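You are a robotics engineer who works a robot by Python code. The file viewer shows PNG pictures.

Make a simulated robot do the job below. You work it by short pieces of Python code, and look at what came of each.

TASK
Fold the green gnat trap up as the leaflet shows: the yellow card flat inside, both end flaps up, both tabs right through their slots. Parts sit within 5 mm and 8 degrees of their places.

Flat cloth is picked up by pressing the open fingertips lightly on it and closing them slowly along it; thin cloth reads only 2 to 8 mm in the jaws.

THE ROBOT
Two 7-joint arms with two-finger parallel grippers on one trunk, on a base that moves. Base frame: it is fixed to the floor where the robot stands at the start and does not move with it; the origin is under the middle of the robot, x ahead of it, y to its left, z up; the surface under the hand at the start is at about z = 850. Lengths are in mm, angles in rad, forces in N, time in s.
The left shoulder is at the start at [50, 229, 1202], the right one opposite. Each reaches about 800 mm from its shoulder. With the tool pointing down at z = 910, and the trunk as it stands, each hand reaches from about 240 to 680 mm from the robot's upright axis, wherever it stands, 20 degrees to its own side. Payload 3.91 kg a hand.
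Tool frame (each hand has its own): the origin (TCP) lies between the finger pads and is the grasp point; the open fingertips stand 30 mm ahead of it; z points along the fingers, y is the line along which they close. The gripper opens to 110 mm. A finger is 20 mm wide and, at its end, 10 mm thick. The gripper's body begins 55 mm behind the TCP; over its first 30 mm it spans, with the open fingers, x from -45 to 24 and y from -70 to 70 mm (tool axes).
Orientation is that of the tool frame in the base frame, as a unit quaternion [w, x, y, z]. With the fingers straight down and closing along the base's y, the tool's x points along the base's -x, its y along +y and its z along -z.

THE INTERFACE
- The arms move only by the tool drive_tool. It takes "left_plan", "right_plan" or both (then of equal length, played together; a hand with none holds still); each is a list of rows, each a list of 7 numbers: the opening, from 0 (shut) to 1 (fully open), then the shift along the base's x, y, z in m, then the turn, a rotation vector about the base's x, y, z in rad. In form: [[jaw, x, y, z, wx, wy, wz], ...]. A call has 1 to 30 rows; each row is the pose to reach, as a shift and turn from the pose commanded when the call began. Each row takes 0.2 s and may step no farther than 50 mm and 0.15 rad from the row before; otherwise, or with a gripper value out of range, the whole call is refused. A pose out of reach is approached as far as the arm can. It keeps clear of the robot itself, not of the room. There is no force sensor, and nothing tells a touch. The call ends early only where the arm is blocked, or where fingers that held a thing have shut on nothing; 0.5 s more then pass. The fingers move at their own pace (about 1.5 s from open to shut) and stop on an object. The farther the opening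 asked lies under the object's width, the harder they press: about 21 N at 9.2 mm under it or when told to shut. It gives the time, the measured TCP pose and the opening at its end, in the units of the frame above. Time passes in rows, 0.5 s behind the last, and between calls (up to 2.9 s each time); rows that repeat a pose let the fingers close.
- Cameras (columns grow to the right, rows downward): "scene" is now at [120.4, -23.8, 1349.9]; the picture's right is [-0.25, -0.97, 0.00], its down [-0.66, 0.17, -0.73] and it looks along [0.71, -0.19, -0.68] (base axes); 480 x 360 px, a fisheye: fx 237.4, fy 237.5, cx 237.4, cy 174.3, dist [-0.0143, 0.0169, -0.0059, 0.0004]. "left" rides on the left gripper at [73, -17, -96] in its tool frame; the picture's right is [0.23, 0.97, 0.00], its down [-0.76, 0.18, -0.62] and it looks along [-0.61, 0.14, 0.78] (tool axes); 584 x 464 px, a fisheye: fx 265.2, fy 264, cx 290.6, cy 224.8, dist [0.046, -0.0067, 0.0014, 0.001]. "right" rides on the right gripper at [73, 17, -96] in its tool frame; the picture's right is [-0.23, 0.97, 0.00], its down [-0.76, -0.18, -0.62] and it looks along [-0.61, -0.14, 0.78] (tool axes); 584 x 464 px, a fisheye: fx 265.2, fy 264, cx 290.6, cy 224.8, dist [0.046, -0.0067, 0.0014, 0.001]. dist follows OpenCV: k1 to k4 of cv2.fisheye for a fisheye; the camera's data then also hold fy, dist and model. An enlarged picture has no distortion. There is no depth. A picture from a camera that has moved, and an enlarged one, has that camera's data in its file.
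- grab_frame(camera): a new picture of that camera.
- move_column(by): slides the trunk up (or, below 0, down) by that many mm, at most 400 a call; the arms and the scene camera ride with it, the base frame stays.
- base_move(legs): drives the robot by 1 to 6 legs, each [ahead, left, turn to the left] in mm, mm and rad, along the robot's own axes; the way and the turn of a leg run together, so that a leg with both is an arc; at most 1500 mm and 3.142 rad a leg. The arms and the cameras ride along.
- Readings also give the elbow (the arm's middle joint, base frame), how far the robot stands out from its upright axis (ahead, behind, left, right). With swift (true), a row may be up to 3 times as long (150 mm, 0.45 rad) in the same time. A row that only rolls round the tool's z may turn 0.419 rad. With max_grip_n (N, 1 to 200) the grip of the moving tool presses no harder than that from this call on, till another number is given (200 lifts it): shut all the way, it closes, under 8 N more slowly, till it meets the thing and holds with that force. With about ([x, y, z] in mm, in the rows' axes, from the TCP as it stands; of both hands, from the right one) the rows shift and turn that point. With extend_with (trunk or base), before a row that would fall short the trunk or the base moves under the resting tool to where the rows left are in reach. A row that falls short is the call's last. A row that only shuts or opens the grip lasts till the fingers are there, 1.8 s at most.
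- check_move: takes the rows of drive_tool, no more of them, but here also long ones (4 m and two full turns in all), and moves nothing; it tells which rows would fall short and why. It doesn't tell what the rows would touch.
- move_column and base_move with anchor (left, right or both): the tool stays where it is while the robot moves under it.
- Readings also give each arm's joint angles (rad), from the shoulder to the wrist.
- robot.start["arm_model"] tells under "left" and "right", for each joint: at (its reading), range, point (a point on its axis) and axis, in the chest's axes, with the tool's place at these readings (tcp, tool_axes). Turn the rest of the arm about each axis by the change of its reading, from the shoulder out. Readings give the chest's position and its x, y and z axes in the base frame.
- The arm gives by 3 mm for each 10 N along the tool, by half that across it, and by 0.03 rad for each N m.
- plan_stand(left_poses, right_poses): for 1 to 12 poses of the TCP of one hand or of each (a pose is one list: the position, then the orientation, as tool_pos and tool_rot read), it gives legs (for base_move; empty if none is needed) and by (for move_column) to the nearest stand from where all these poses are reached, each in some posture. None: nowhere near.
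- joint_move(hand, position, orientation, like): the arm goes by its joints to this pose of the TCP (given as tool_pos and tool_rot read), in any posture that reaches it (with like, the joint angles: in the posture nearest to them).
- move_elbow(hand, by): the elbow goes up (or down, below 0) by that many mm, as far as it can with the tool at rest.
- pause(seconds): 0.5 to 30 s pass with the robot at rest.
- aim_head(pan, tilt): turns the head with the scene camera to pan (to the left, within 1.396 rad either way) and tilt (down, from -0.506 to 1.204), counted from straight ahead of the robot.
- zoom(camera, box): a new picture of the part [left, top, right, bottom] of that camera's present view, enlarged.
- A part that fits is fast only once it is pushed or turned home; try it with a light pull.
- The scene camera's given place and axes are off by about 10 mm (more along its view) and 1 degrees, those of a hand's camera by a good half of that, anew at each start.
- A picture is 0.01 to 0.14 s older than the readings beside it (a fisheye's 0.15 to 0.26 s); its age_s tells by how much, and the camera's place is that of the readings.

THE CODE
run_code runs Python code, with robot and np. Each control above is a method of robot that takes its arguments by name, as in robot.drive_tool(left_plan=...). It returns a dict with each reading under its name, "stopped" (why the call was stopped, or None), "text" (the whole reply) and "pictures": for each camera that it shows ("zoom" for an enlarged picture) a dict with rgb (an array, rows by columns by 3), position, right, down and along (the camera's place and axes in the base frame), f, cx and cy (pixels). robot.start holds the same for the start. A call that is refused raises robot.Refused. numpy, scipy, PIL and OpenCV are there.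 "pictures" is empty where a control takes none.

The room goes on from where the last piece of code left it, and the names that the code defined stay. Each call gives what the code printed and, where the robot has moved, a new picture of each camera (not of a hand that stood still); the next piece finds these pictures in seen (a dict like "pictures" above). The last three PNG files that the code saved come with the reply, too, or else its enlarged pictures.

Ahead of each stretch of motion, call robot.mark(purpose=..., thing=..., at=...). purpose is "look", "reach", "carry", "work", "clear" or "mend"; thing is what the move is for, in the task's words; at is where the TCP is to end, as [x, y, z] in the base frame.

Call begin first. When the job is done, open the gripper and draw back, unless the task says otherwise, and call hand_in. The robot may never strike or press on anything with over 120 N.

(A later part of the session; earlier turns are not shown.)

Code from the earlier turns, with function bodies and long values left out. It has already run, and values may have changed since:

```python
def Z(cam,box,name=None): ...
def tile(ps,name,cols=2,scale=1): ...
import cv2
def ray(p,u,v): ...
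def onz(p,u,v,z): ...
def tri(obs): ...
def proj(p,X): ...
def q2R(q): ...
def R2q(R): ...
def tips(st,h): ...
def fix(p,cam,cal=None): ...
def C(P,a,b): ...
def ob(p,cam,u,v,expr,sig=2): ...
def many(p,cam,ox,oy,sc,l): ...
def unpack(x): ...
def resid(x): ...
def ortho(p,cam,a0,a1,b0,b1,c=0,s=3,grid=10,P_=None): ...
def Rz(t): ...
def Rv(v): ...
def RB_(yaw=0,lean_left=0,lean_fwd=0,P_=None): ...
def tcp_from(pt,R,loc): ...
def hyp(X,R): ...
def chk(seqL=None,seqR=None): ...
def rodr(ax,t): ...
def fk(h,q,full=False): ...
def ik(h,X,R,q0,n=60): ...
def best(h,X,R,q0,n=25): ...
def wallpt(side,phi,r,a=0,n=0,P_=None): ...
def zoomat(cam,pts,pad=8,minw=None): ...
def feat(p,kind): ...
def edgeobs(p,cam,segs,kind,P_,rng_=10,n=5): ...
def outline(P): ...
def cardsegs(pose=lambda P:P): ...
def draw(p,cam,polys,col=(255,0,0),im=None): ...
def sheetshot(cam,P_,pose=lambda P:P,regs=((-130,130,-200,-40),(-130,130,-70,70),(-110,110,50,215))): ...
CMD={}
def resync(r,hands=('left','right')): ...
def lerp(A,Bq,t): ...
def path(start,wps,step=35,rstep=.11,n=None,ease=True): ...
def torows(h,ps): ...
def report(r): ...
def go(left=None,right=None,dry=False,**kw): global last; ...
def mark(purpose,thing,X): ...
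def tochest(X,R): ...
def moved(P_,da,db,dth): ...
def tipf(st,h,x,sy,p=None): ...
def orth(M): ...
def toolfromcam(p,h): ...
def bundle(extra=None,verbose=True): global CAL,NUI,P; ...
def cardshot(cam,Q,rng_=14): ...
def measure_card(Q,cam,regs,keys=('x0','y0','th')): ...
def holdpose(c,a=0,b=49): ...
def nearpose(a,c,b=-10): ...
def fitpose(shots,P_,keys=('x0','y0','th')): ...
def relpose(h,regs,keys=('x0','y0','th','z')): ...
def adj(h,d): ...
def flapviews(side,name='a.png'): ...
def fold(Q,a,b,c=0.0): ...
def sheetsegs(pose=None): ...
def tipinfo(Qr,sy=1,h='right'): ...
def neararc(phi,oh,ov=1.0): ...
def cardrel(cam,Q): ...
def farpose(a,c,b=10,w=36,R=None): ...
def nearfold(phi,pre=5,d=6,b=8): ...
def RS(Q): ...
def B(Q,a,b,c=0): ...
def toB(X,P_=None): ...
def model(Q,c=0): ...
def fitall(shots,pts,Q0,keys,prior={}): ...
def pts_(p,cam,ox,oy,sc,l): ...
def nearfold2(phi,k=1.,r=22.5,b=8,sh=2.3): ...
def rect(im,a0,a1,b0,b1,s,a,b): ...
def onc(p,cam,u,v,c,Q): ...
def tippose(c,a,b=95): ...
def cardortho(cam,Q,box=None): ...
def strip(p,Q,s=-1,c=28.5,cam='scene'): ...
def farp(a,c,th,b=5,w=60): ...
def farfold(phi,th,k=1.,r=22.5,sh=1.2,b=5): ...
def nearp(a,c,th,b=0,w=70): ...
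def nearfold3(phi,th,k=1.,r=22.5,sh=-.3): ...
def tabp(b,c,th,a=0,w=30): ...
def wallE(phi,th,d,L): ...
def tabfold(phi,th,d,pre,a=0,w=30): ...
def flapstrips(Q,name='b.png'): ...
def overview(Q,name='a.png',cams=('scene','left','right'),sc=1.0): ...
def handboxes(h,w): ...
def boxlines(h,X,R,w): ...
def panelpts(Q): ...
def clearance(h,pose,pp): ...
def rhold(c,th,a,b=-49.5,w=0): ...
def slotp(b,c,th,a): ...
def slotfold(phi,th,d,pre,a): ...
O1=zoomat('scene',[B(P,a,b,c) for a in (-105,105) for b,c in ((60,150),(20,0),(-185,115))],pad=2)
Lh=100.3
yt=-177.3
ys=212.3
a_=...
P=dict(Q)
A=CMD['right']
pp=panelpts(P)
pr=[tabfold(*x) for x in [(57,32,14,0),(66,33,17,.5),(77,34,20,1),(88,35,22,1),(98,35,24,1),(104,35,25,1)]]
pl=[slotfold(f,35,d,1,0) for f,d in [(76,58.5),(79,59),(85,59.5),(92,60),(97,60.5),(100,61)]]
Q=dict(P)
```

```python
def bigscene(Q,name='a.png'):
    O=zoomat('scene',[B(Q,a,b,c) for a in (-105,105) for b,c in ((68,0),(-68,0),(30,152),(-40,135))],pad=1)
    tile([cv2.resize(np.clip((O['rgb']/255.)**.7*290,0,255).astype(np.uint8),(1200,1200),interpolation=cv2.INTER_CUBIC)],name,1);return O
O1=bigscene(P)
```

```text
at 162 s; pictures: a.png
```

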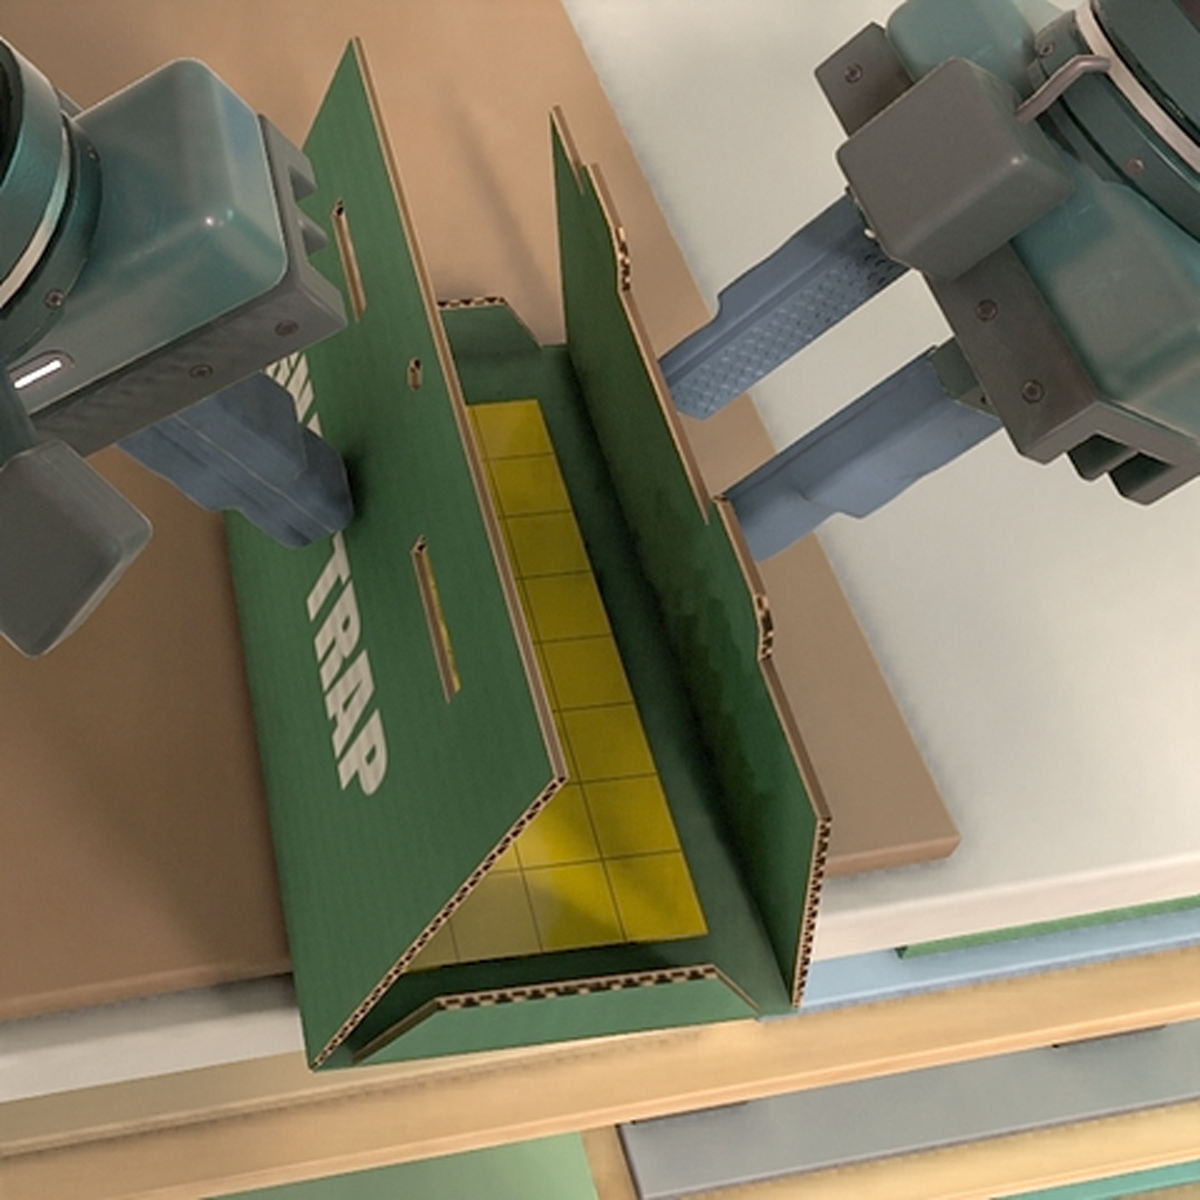

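```python
a_=pts_(O1,'scene',0,0,2.5,[(351,39,(Lh,ys,-3)),(360,40,(Lh,ys,0)),(555,775,(-Lh,ys,-3)),(568,778,(-Lh,ys,0)),(551,110,(Lh,yt,0)),(559,107,(Lh,yt,-3)),(819,822,(-Lh,yt,0)),(831,819,(-Lh,yt,-3)),
 (312,1067,(-Lh,60,-1.5)),(797,1008,(-Lh,-60,-1.5)),(568,344,(Lh,-58.3,0)),(437,997,(-130.3,33.1,0)),(715,965,(-130.3,-33.1,0)),(503,304,(130.3,-33.1,0))])
Q=fitall([],a_,Q,('x0','y0','th','wt','ws','fn','ff'))
Q2=fitall([],a_,Q,('x0','y0','z','rx','th','wt','ws','fn','ff'))
def contact(Q):
    for h,loc,s,k in (('left',[0,-10,30],1,'ws'),('right',[-10,0,30],-1,'wt')):
        E=toB(CMD[h][0]+CMD[h][1]@loc,Q);f=np.radians(Q[k]);v=np.array([s*E[1]-60,E[2]+1.3])
        print(h,'cmd E',E.round(1),'r',round(v@[np.cos(f),np.sin(f)],1),'push in',round(1.5-v@[np.sin(f),-np.cos(f)],1))
contact(Q)
```

```text
fit: origin [-0.6  5.8  0. ] yaw -0.01 {'rx': 0.0, 'ry': 0.0, 'fn': 92.2, 'ff': 92.4, 'wt': 101.4, 'ws': 104.4} res 0.57 1.5 28
fit: origin [-0.1  5.7 -1. ] yaw 0.05 {'rx': 0.6, 'ry': 0.0, 'fn': 92.0, 'ff': 91.5, 'wt': 101.7, 'ws': 103.8} res 0.41 1.4 28
left cmd E [ 0.6 38.8 88.9] r 92.6 push in -0.3
right cmd E [  0.6 -43.9  88.6] r 91.3 push in -0.5
at 162 s; pictures: none, as the robot has not moved
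```

```python
P=dict(Q)
pl=[slotfold(f,35,152.3-r,0,0) for f,r in [(104,88),(103.8,79),(103.5,70),(103.5,64),(103.5,61),(104,60),(104,60)]]
pr=[tabfold(f,35,26,0) for f in (101.5,103,106.5,111,116,120,122)]
Qe=dict(P);Qe['wt']=122.;pp=panelpts(Qe);print(clearance('left',pl[-1],pp),clearance('right',pr[-1],pp))
mark('work','tab wall',pr[-1][0])
go(right=pr,left=pl)
O1=bigscene(P)
```

```text
{'tab': 'F- 55/rail 58', 'slot': 'f- 1/rail 32', 'flap': 'f- 93/rail 137', 'card': 'f+ 49/rail 133'} {'tab': 'f+ 0/rail 73', 'slot': 'f+ 50/box 69', 'flap': 'f- 81/rail 119', 'card': 'f- 63/rail 133'}
left abc [-0.1 73.7 76.1] err [-0.1  1.3 -0. ] rot err deg [ 0.02 -0.04  0.23] w 0.1 q [ 1.37  0.31 -1.7   1.86 -1.71  0.84 -1.75]
right abc [  0.2 -36.9  95.1] err [ 0.2  1.4 -0.7] rot err deg [-0.03 -0.03  0.33] w 30.9 q [ 1.76  1.39 -2.1   2.26  1.79 -0.79 -0.76]
chest [145.9, -0.8, 1199.5] stopped None
at 164 s; pictures: scene, right, left, a.png
```

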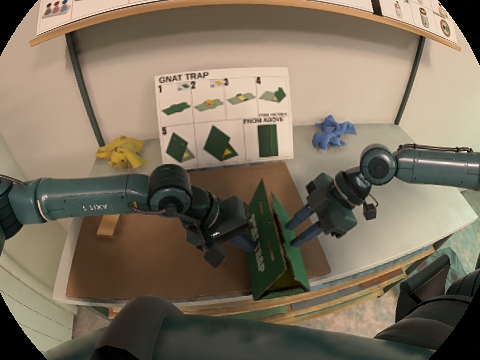

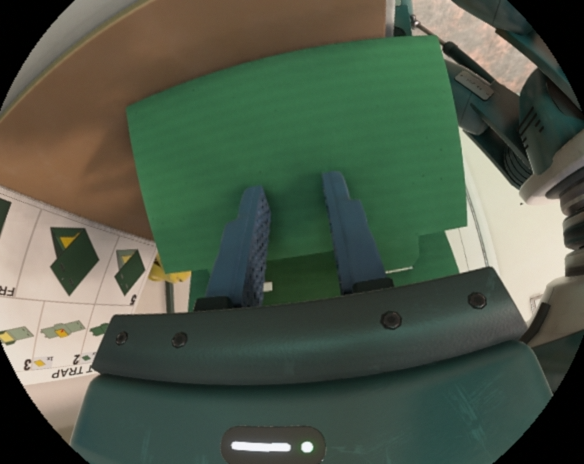

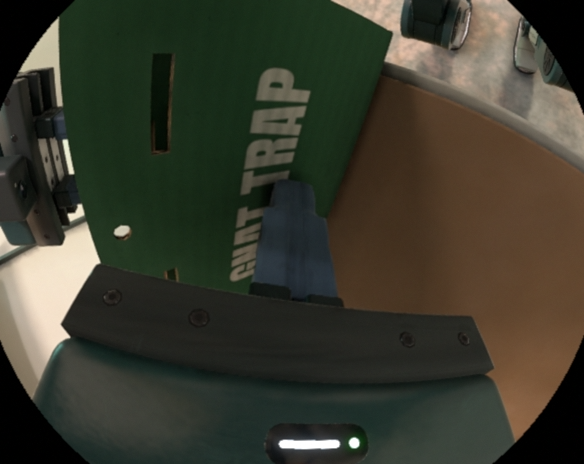

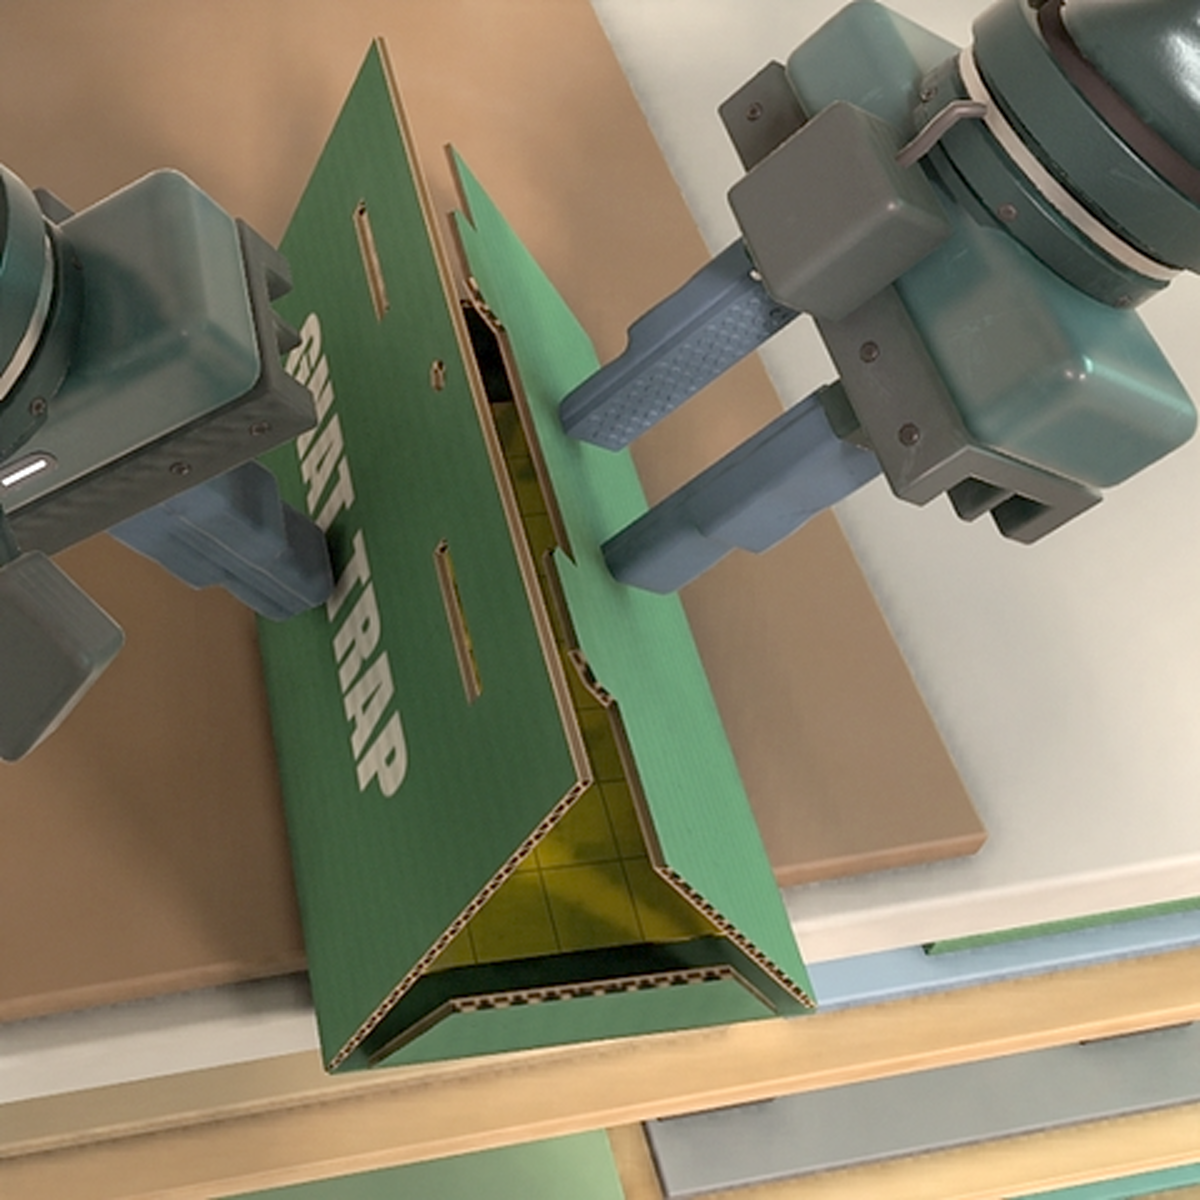

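```python
a_=pts_(O1,'scene',0,0,2.5,[(375,39,(Lh,ys,-3)),(384,40,(Lh,ys,0)),(580,778,(-Lh,ys,-3)),(593,781,(-Lh,ys,0)),(444,148,(Lh,yt,0)),(451,144,(Lh,yt,-3)),(654,869,(-Lh,yt,0)),(665,865,(-Lh,yt,-3)),
 (329,1071,(-Lh,60,-1.5)),(813,1008,(-Lh,-60,-1.5)),(453,1000,(-130.3,33.1,0)),(731,966,(-130.3,-33.1,0)),(470,703,(-67.8,176.9,-3)),(481,693,(-67.8,183.7,-3)),(435,551,(-32.5,176.9,-3)),(446,539,(-32.5,183.7,-3))])
Q=dict(P);Q['wt']=122.
Q=fitall([],a_,Q,('x0','y0','th','wt','ws','fn'))
Q2=fitall([],a_,Q,('x0','y0','z','rx','th','wt','ws','fn'))
contact(Q)
def tipinslot(wt,ws):
    G=dict(P);G['wt']=wt;G['ws']=ws;o=fold(G,0,60.001,0);e=fold(G,0,61.001,0)-o;n=(fold(G,0,60.001,-3)-o)/3
    return [(round(float((fold(G,0,-196.8,c)-o)@e),1),round(float((fold(G,0,-196.8,c)-o)@n),1)) for c in (0,-3)]
print(tipinslot(Q['wt'],Q['ws']))
for wt in (123.5,124,124.5,125,125.5,126): print(wt,[(ws,tipinslot(wt,ws)) for ws in (108,109,110,111)])
```

```text
fit: origin [-0.6  2.5  0. ] yaw 0.08 {'rx': 0.0, 'ry': 0.0, 'fn': 91.9, 'ff': 92.4, 'wt': 119.5, 'ws': 105.3} res 0.39 1.6 32
fit: origin [-0.1  2.5 -1.1] yaw 0.13 {'rx': 0.3, 'ry': 0.0, 'fn': 91.7, 'ff': 92.4, 'wt': 119.6, 'ws': 105.0} res 0.35 1.7 32
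left cmd E [ 0.7 44.4 57.3] r 60.6 push in 1.1
right cmd E [  0.6 -15.4  76.9] r 90.0 push in 1.8
[(127.7, -16.9), (129.8, -19.0)]
123.5 [(108, [(121.1, -4.6), (123.4, -6.5)]), (109, [(121.2, -2.5), (123.5, -4.3)]), (110, [(121.2, -0.4), (123.6, -2.2)]), (111, [(121.2, 1.7), (123.7, -0.0)])]
124 [(108, [(120.1, -3.9), (122.5, -5.8)]), (109, [(120.2, -1.8), (122.6, -3.6)]), (110, [(120.2, 0.3), (122.7, -1.5)]), (111, [(120.2, 2.4), (122.7, 0.7)])]
124.5 [(108, [(119.2, -3.2), (121.5, -5.0)]), (109, [(119.2, -1.1), (121.6, -2.9)]), (110, [(119.3, 1.0), (121.7, -0.8)]), (111, [(119.3, 3.1), (121.7, 1.4)])]
125 [(108, [(118.2, -2.5), (120.6, -4.3)]), (109, [(118.3, -0.4), (120.7, -2.2)]), (110, [(118.3, 1.7), (120.7, -0.1)]), (111, [(118.3, 3.7), (120.7, 2.0)])]
125.5 [(108, [(117.2, -1.8), (119.7, -3.6)]), (109, [(117.3, 0.3), (119.7, -1.5)]), (110, [(117.3, 2.3), (119.8, 0.6)]), (111, [(117.3, 4.4), (119.8, 2.7)])]
126 [(108, [(116.3, -1.1), (118.7, -2.8)]), (109, [(116.3, 1.0), (118.8, -0.8)]), (110, [(116.3, 3.0), (118.8, 1.3)]), (111, [(116.3, 5.0), (118.8, 3.4)])]
at 164 s; pictures: none, as the robot has not moved
```

```python
P=dict(Q)
def swing(h,dphi,dr=0,A=None):
    loc,s=(([0,-10,30],1) if h=='left' else ([-10,0,30],-1));A=A or CMD[h]
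    E=toB(A[0]+A[1]@loc);v=np.array([s*E[1]-60,E[2]+1.3]);r=np.linalg.norm(v)+dr;f=np.arctan2(v[1],v[0])+np.radians(dphi)
    return (tcp_from(B(P,E[0],s*(60+r*np.cos(f)),-1.3+r*np.sin(f)),A[1],loc),A[1],A[2])
pr=[swing('right',d) for d in (1,2.7,4.3,5.2)];pl=[swing('left',d) for d in (.5,1.3,2.1,2.5)]
mark('work','tabs into their slots',pr[-1][0])
go(right=pr,left=pl)
O1=bigscene(P)
def slotviews(Q,name='b.png'):
    v=[]
    for cam,m in (('left',-50),('right',-50),('scene',-50)):
        p=zoomat(cam,[fold(Q,m+a,b,c) for a in (-22,22) for b in (170,190) for c in (-18,0)],pad=2,minw=30);v.append(p)
    tile([np.clip((p['rgb']/255.)**.6*300,0,255).astype(np.uint8) for p in v],name,3,.85);return v
Q=dict(P);Q['ws']=108.;SV=slotviews(Q)
```

```text
left abc [-0.7 67.4 76.1] err [-1.4  0.2  0.7] rot err deg [ 0.02 -0.04  0.23] w 0.1 q [ 1.37  0.3  -1.7   1.86 -1.71  0.84 -1.74]
right abc [  1.9 -34.4  91.8] err [ 1.4 -0.4  0.4] rot err deg [-0.21 -0.04  0.26] w 30.9 q [ 1.74  1.36 -2.1   2.27  1.77 -0.77 -0.73]
chest [143.9, 0.2, 1199.9] stopped None
at 165 s; pictures: scene, right, a.png, b.png
```

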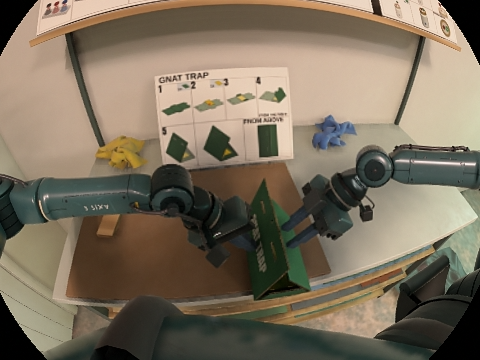

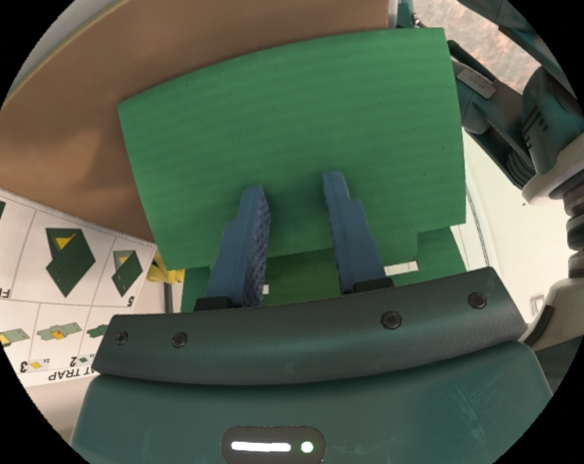

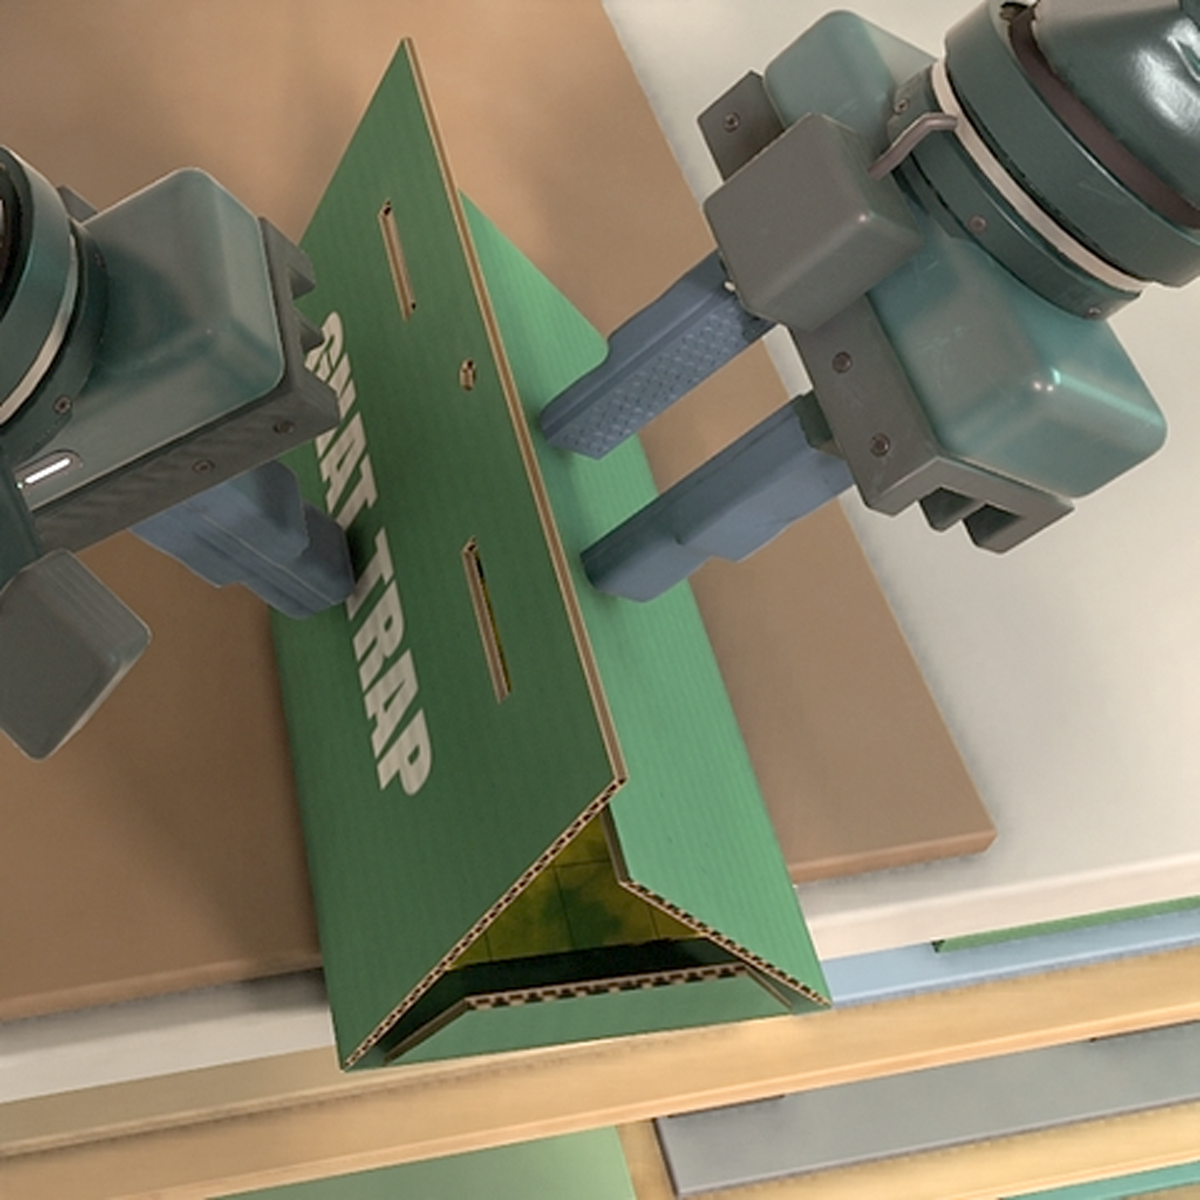

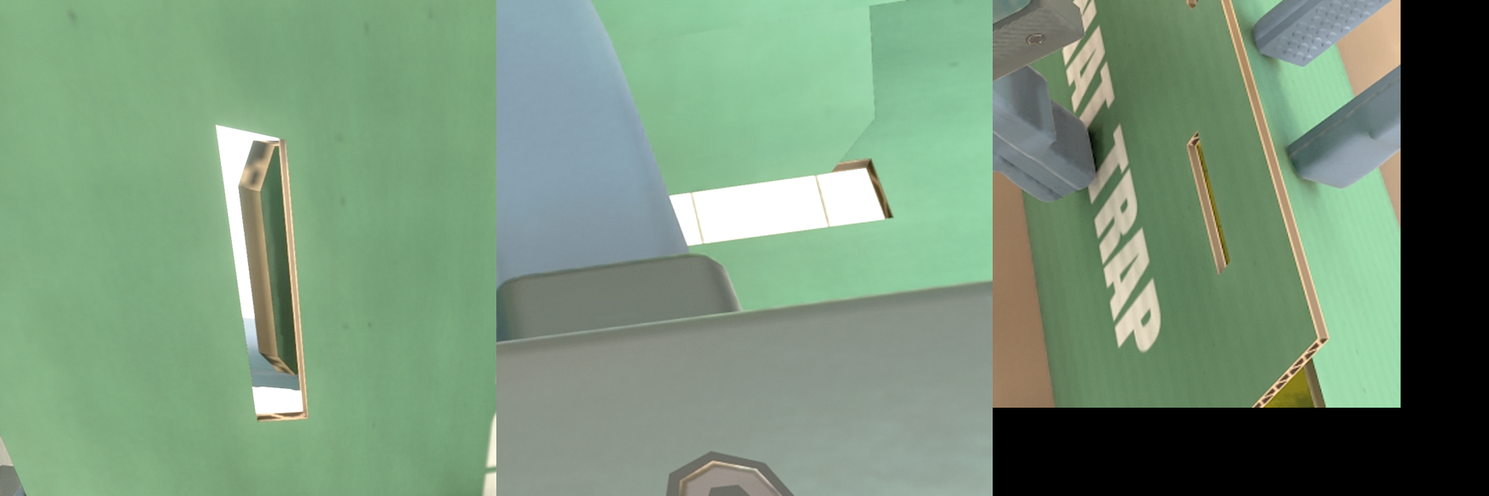

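```python
a_=pts_(O1,'scene',0,0,2.5,[(403,39,(Lh,ys,-3)),(412,40,(Lh,ys,0)),(615,777,(-Lh,ys,-3)),(628,781,(-Lh,ys,0)),(618,885,(-Lh,yt,0)),(629,880,(-Lh,yt,-3)),
 (343,1069,(-Lh,60,-1.5)),(827,1007,(-Lh,-60,-1.5)),(467,997,(-130.3,33.1,0)),(745,964,(-130.3,-33.1,0)),(499,703,(-67.8,176.9,-3)),(510,693,(-67.8,183.7,-3)),(462,550,(-32.5,176.9,-3)),(473,537,(-32.5,183.7,-3))])
Q=dict(P);Q['wt']=124.;Q['ws']=108.
Q=fitall([],a_,Q,('x0','y0','th','wt','ws','fn'));contact(Q);print(tipinslot(Q['wt'],Q['ws']))
P=dict(Q)
pl=[swing('left',d) for d in (1,2.3,3.6,4.6)]
mark('work','tabs into their slots',pl[-1][0])
go(left=pl)
O1=bigscene(P);Q=dict(P);Q['ws']=112.;SV=slotviews(Q)
```

```text
fit: origin [-0.2 -0.5  0. ] yaw 0.09 {'rx': 0.0, 'ry': 0.0, 'fn': 92.1, 'ff': 92.4, 'wt': 125.0, 'ws': 106.9} res 0.32 2.0 28
left cmd E [ 0.9 42.4 56.5] r 60.5 push in 1.6
right cmd E [ 0.7 -8.  72.6] r 90.3 push in 1.6
[(118.0, -4.8), (120.4, -6.6)]
left abc [-0.7 64.5 75.2] err [-1.7  1.3  1.4] rot err deg [ 0.03 -0.07  0.13] w 0.1 q [ 1.37  0.29 -1.7   1.85 -1.71  0.84 -1.74]
right abc [  2.  -34.   92.1] err [ 1.3 -0.6  0.7] rot err deg [-0.12 -0.1   0.24] w 30.9 q [ 1.74  1.36 -2.1   2.27  1.77 -0.77 -0.73]
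chest [143.7, 0.4, 1199.9] stopped None
at 166 s; pictures: scene, left, a.png, b.png
```

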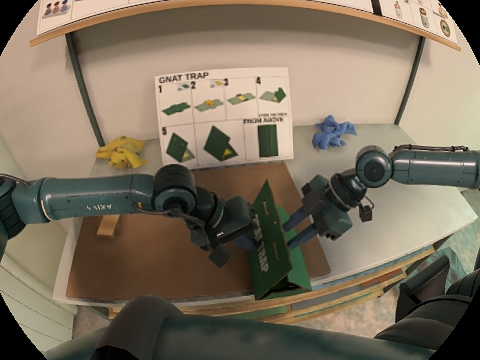

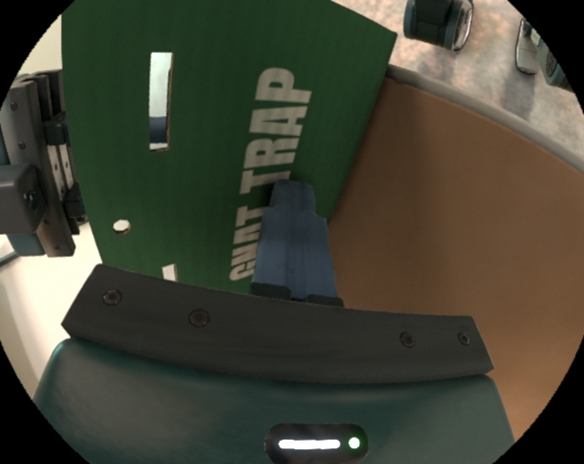

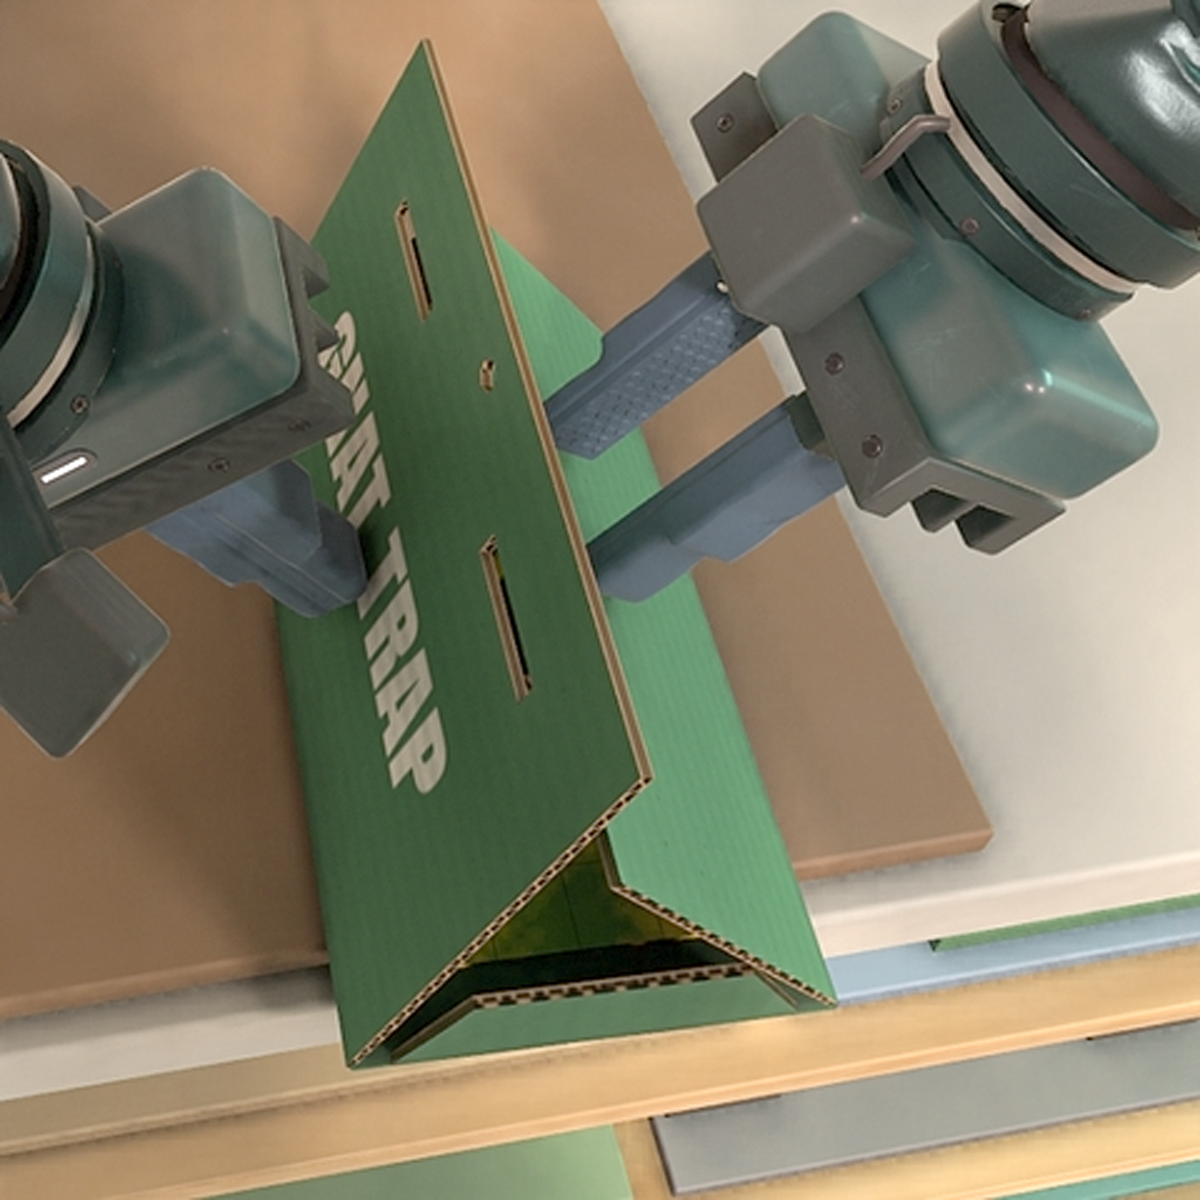

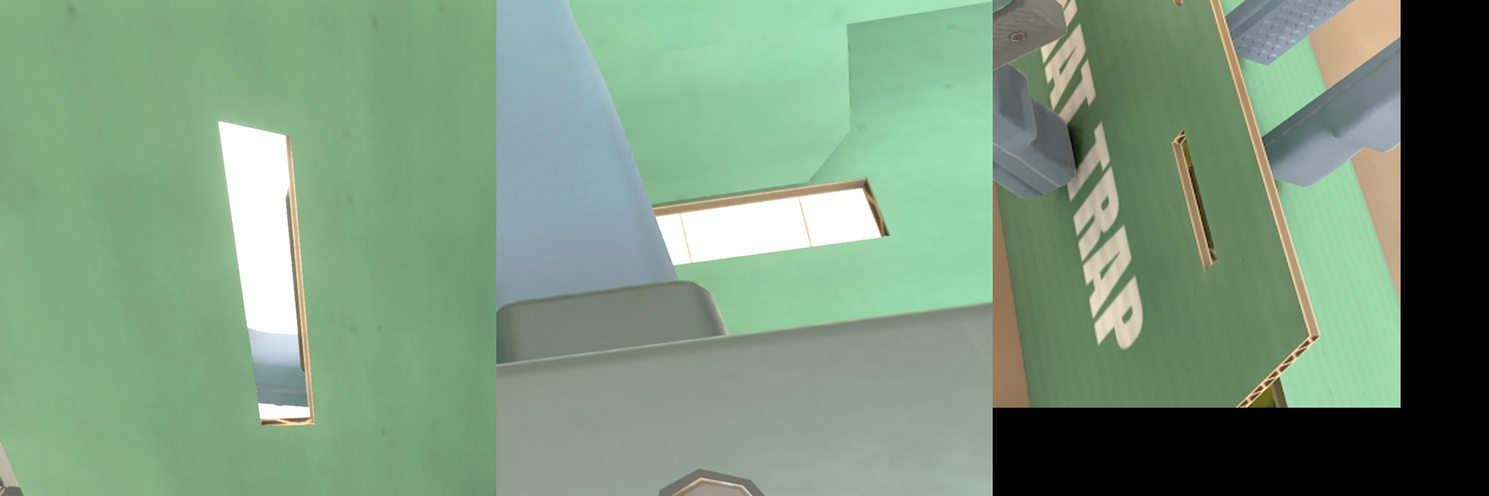

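```python
a_=pts_(O1,'scene',0,0,2.5,[(421,41,(Lh,ys,-3)),(430,42,(Lh,ys,0)),(640,776,(-Lh,ys,-3)),(652,780,(-Lh,ys,0)),(607,890,(-Lh,yt,0)),(618,884,(-Lh,yt,-3)),
 (350,1066,(-Lh,60,-1.5)),(833,1005,(-Lh,-60,-1.5)),(472,996,(-130.3,33.1,0)),(519,701,(-67.8,176.9,-3)),(531,691,(-67.8,183.7,-3)),(480,550,(-32.5,176.9,-3)),(493,536,(-32.5,183.7,-3))])
Q=dict(P);Q['wt']=126.;Q['ws']=108.
Q=fitall([],a_,Q,('x0','y0','th','wt','ws','fn'));contact(Q);print(tipinslot(Q['wt'],Q['ws']))
P=dict(Q)
pl=[swing('left',d,r) for d,r in ((0,3),(0,10),(0,19),(0,27),(.3,32),(.6,33))]
pr=[swing('right',d) for d in (-.2,-.7,-1.3,-1.8,-2,-2)]
mark('work','tabs into their slots',pl[-1][0])
go(left=pl,right=pr)
O1=bigscene(P);Q=dict(P);Q['ws']=110.;SV=slotviews(Q)
```

```text
fit: origin [-0.2 -2.2  0. ] yaw -0.05 {'rx': 0.0, 'ry': 0.0, 'fn': 92.1, 'ff': 92.4, 'wt': 127.1, 'ws': 108.3} res 0.38 1.8 26
left cmd E [ 1.1 40.  54.9] r 59.7 push in 2.9
right cmd E [ 1.  -5.8 72.6] r 91.6 push in 0.2
[(114.2, 0.9), (116.6, -0.8)]
left abc [  0.2  54.  104.3] err [-1.   0.7 -0.2] rot err deg [ 0.02 -0.04  0.23] w 0.1 q [ 1.42  0.25 -1.66  1.85 -1.67  0.89 -1.7 ]
right abc [  1.9 -34.   93.2] err [ 0.9 -0.2 -0. ] rot err deg [-0.01 -0.13  0.13] w 30.9 q [ 1.75  1.37 -2.1   2.27  1.78 -0.78 -0.74]
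chest [143.9, 0.2, 1199.9] stopped None
at 168 s; pictures: scene, left, a.png, b.png
```

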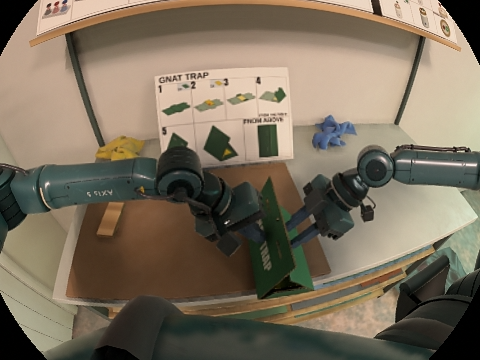

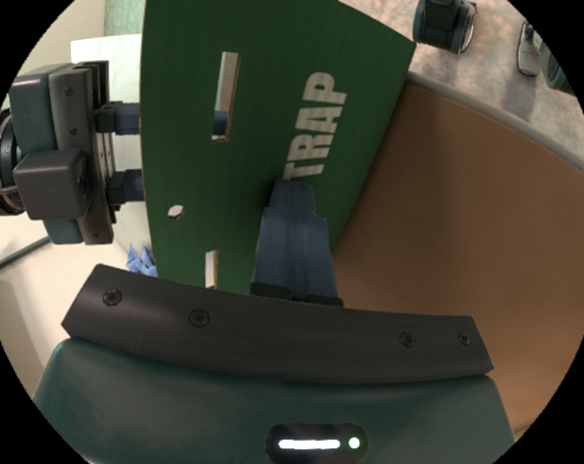

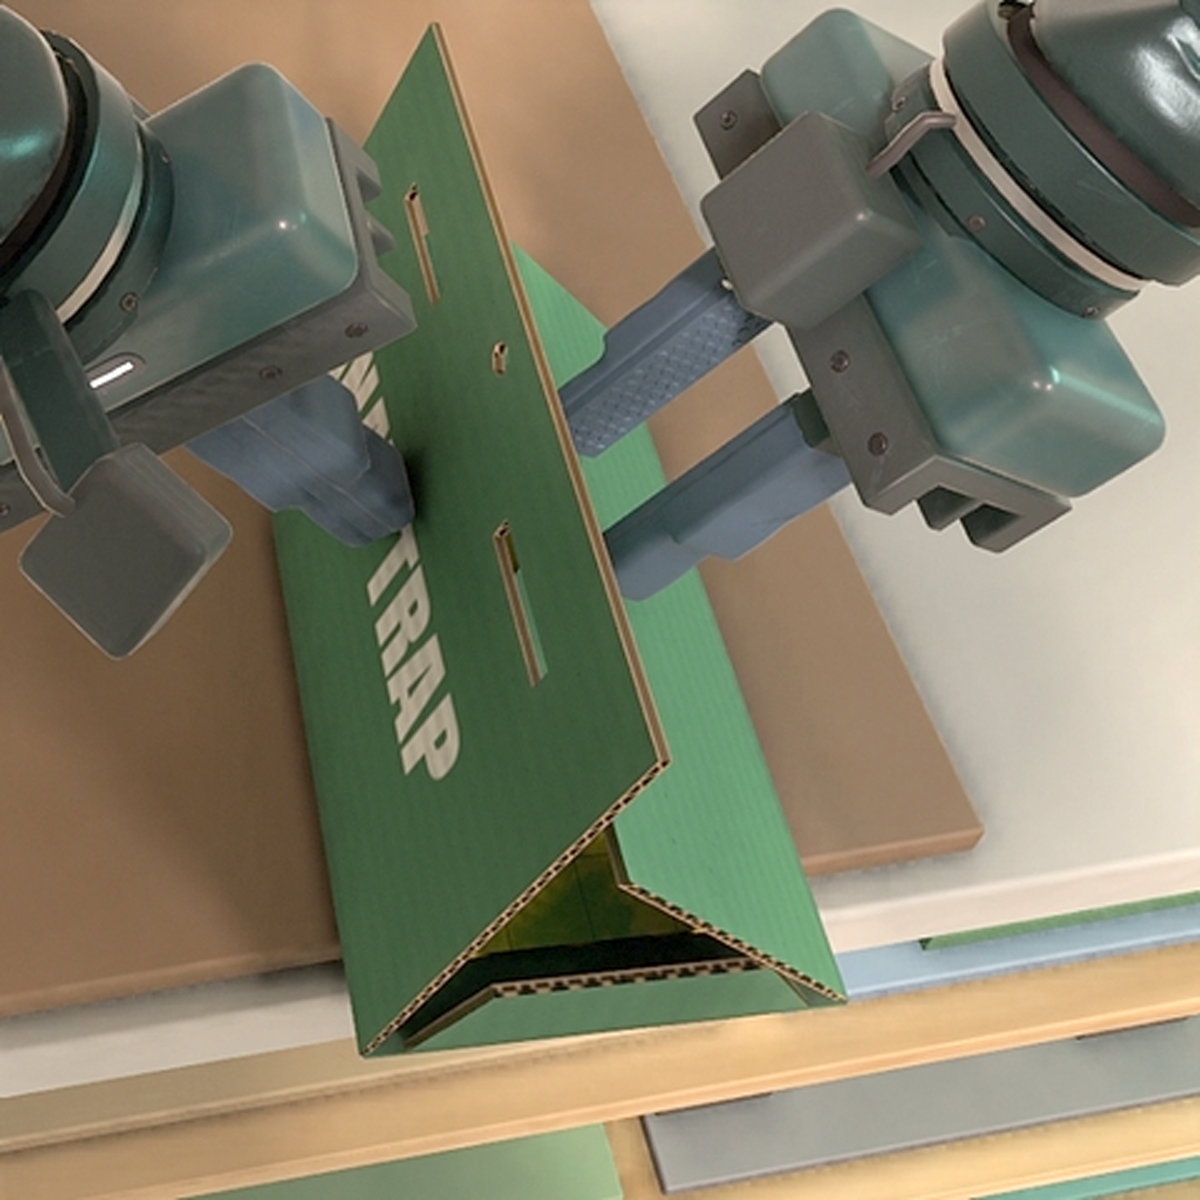

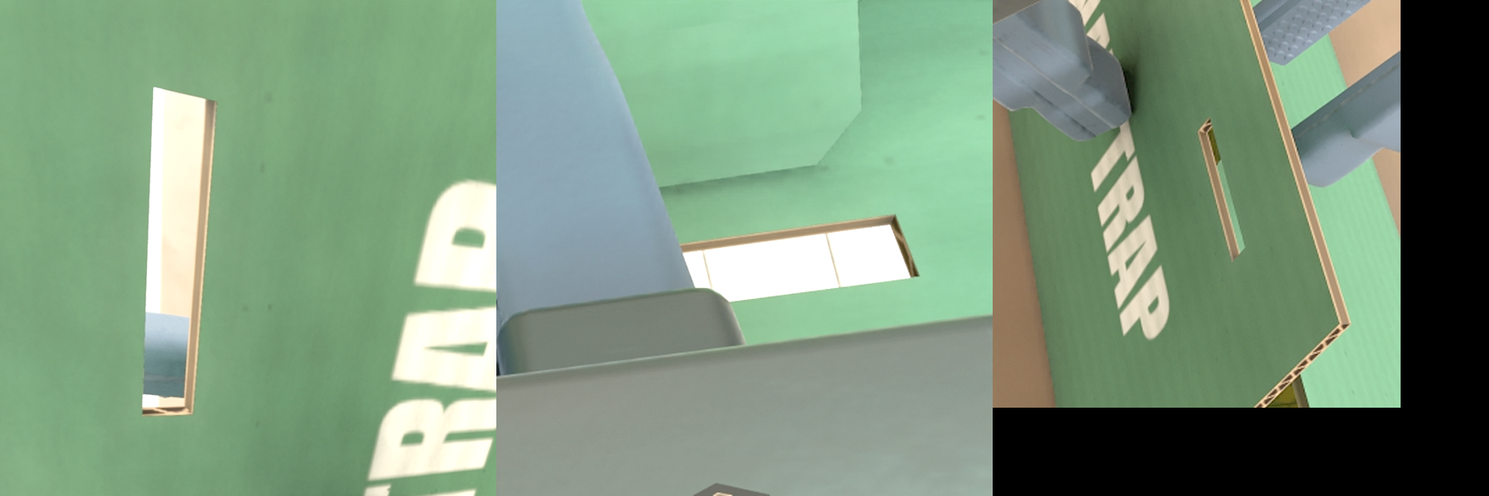

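```python
a_=pts_(O1,'scene',0,0,2.5,[(430,24,(Lh,ys,-3)),(439,25,(Lh,ys,0)),(657,759,(-Lh,ys,-3)),(670,763,(-Lh,ys,0)),(617,888,(-Lh,yt,0)),(628,882,(-Lh,yt,-3)),
 (362,1054,(-Lh,60,-1.5)),(843,1000,(-Lh,-60,-1.5)),(494,985,(-130.3,33.1,0)),(535,686,(-67.8,176.9,-3)),(547,675,(-67.8,183.7,-3)),(495,534,(-32.5,176.9,-3)),(507,520,(-32.5,183.7,-3)),(404,1043,(-101.8,49.5,0)),(806,1003,(-101.8,-49.5,0))])
Q=dict(P);Q['wt']=129.
Q2=fitall([],a_,Q,('x0','y0','z','rx','th','wt','ws','fn'));contact(Q2);print(tipinslot(Q2['wt'],Q2['ws']))
print('hinges',toB(B(Q2,0,60,-1.5)),toB(B(Q2,0,-60,-1.5)))
LH=Z('left',[365,15,445,95]);RH=Z('right',[405,5,475,75]);tile([LH,RH],'a.png',2)
```

```text
fit: origin [ 0.3 -5.7  1.6] yaw -0.11 {'rx': 2.8, 'ry': 0.0, 'fn': 91.9, 'ff': 92.4, 'wt': 130.3, 'ws': 105.1} res 0.54 2.1 30
left cmd E [ 0.7 37.7 82.3] r 86.6 push in 1.3
right cmd E [ 0.7  0.8 72.8] r 95.8 push in -0.1
[(107.7, -0.9), (110.2, -2.6)]
hinges [ 0.43 54.32  3.03] [  0.2  -65.53  -2.77]
at 168 s; pictures: a.png
```

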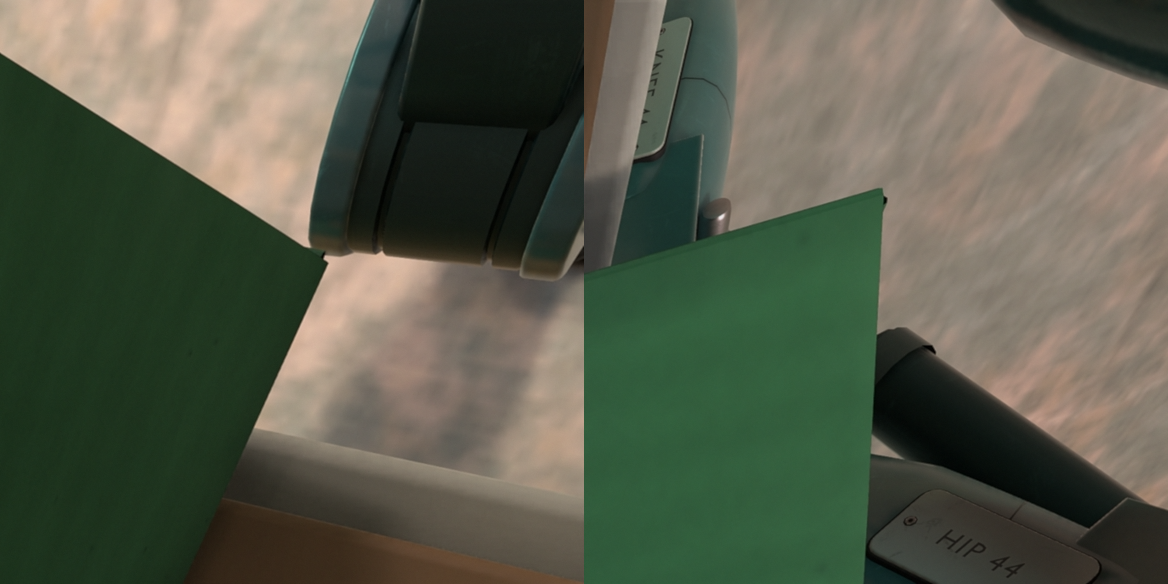

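```python
P=dict(Q2);P['rx']=0.;P['z']=864.6
def lp(phi,r,push,a=.7):
    f=np.radians(phi);n=1.5-push;R=CMD['left'][1]
    return (tcp_from(B(P,a,60+r*np.cos(f)+n*np.sin(f),-1.3+r*np.sin(f)-n*np.cos(f)),R,[0,-10,30]),R,0.)
def rp(phi,r,push,a=.7):
    f=np.radians(phi);n=1.5-push;R=CMD['right'][1]
    return (tcp_from(B(P,a,-(60+r*np.cos(f)+n*np.sin(f)),-1.3+r*np.sin(f)-n*np.cos(f)),R,[-10,0,30]),R,CMD['right'][2])
pl=path(CMD['left'],[lp(108.5,84.5,1.2)],n=5);pr=[CMD['right']]+path(CMD['right'],[rp(124.6,94,.3)],n=4)
mark('work','tabs into their slots',pl[-1][0])
go(left=pl,right=pr)
O1=bigscene(P);Q=dict(P);Q['ws']=108.5;SV=slotviews(Q)
```

```text
left abc [ 0.4 59.  98.5] err [-0.3  0.1  0.7] rot err deg [ 0.03 -0.07  0.13] w 0.1 q [ 1.41  0.25 -1.66  1.84 -1.69  0.88 -1.7 ]
right abc [  1.4 -31.7  95.1] err [ 0.7  1.3 -0.5] rot err deg [-0.1  -0.07  0.15] w 30.9 q [ 1.75  1.39 -2.09  2.27  1.79 -0.79 -0.76]
chest [143.8, 0.2, 1199.9] stopped None
at 169 s; pictures: scene, right, left, a.png, b.png
```

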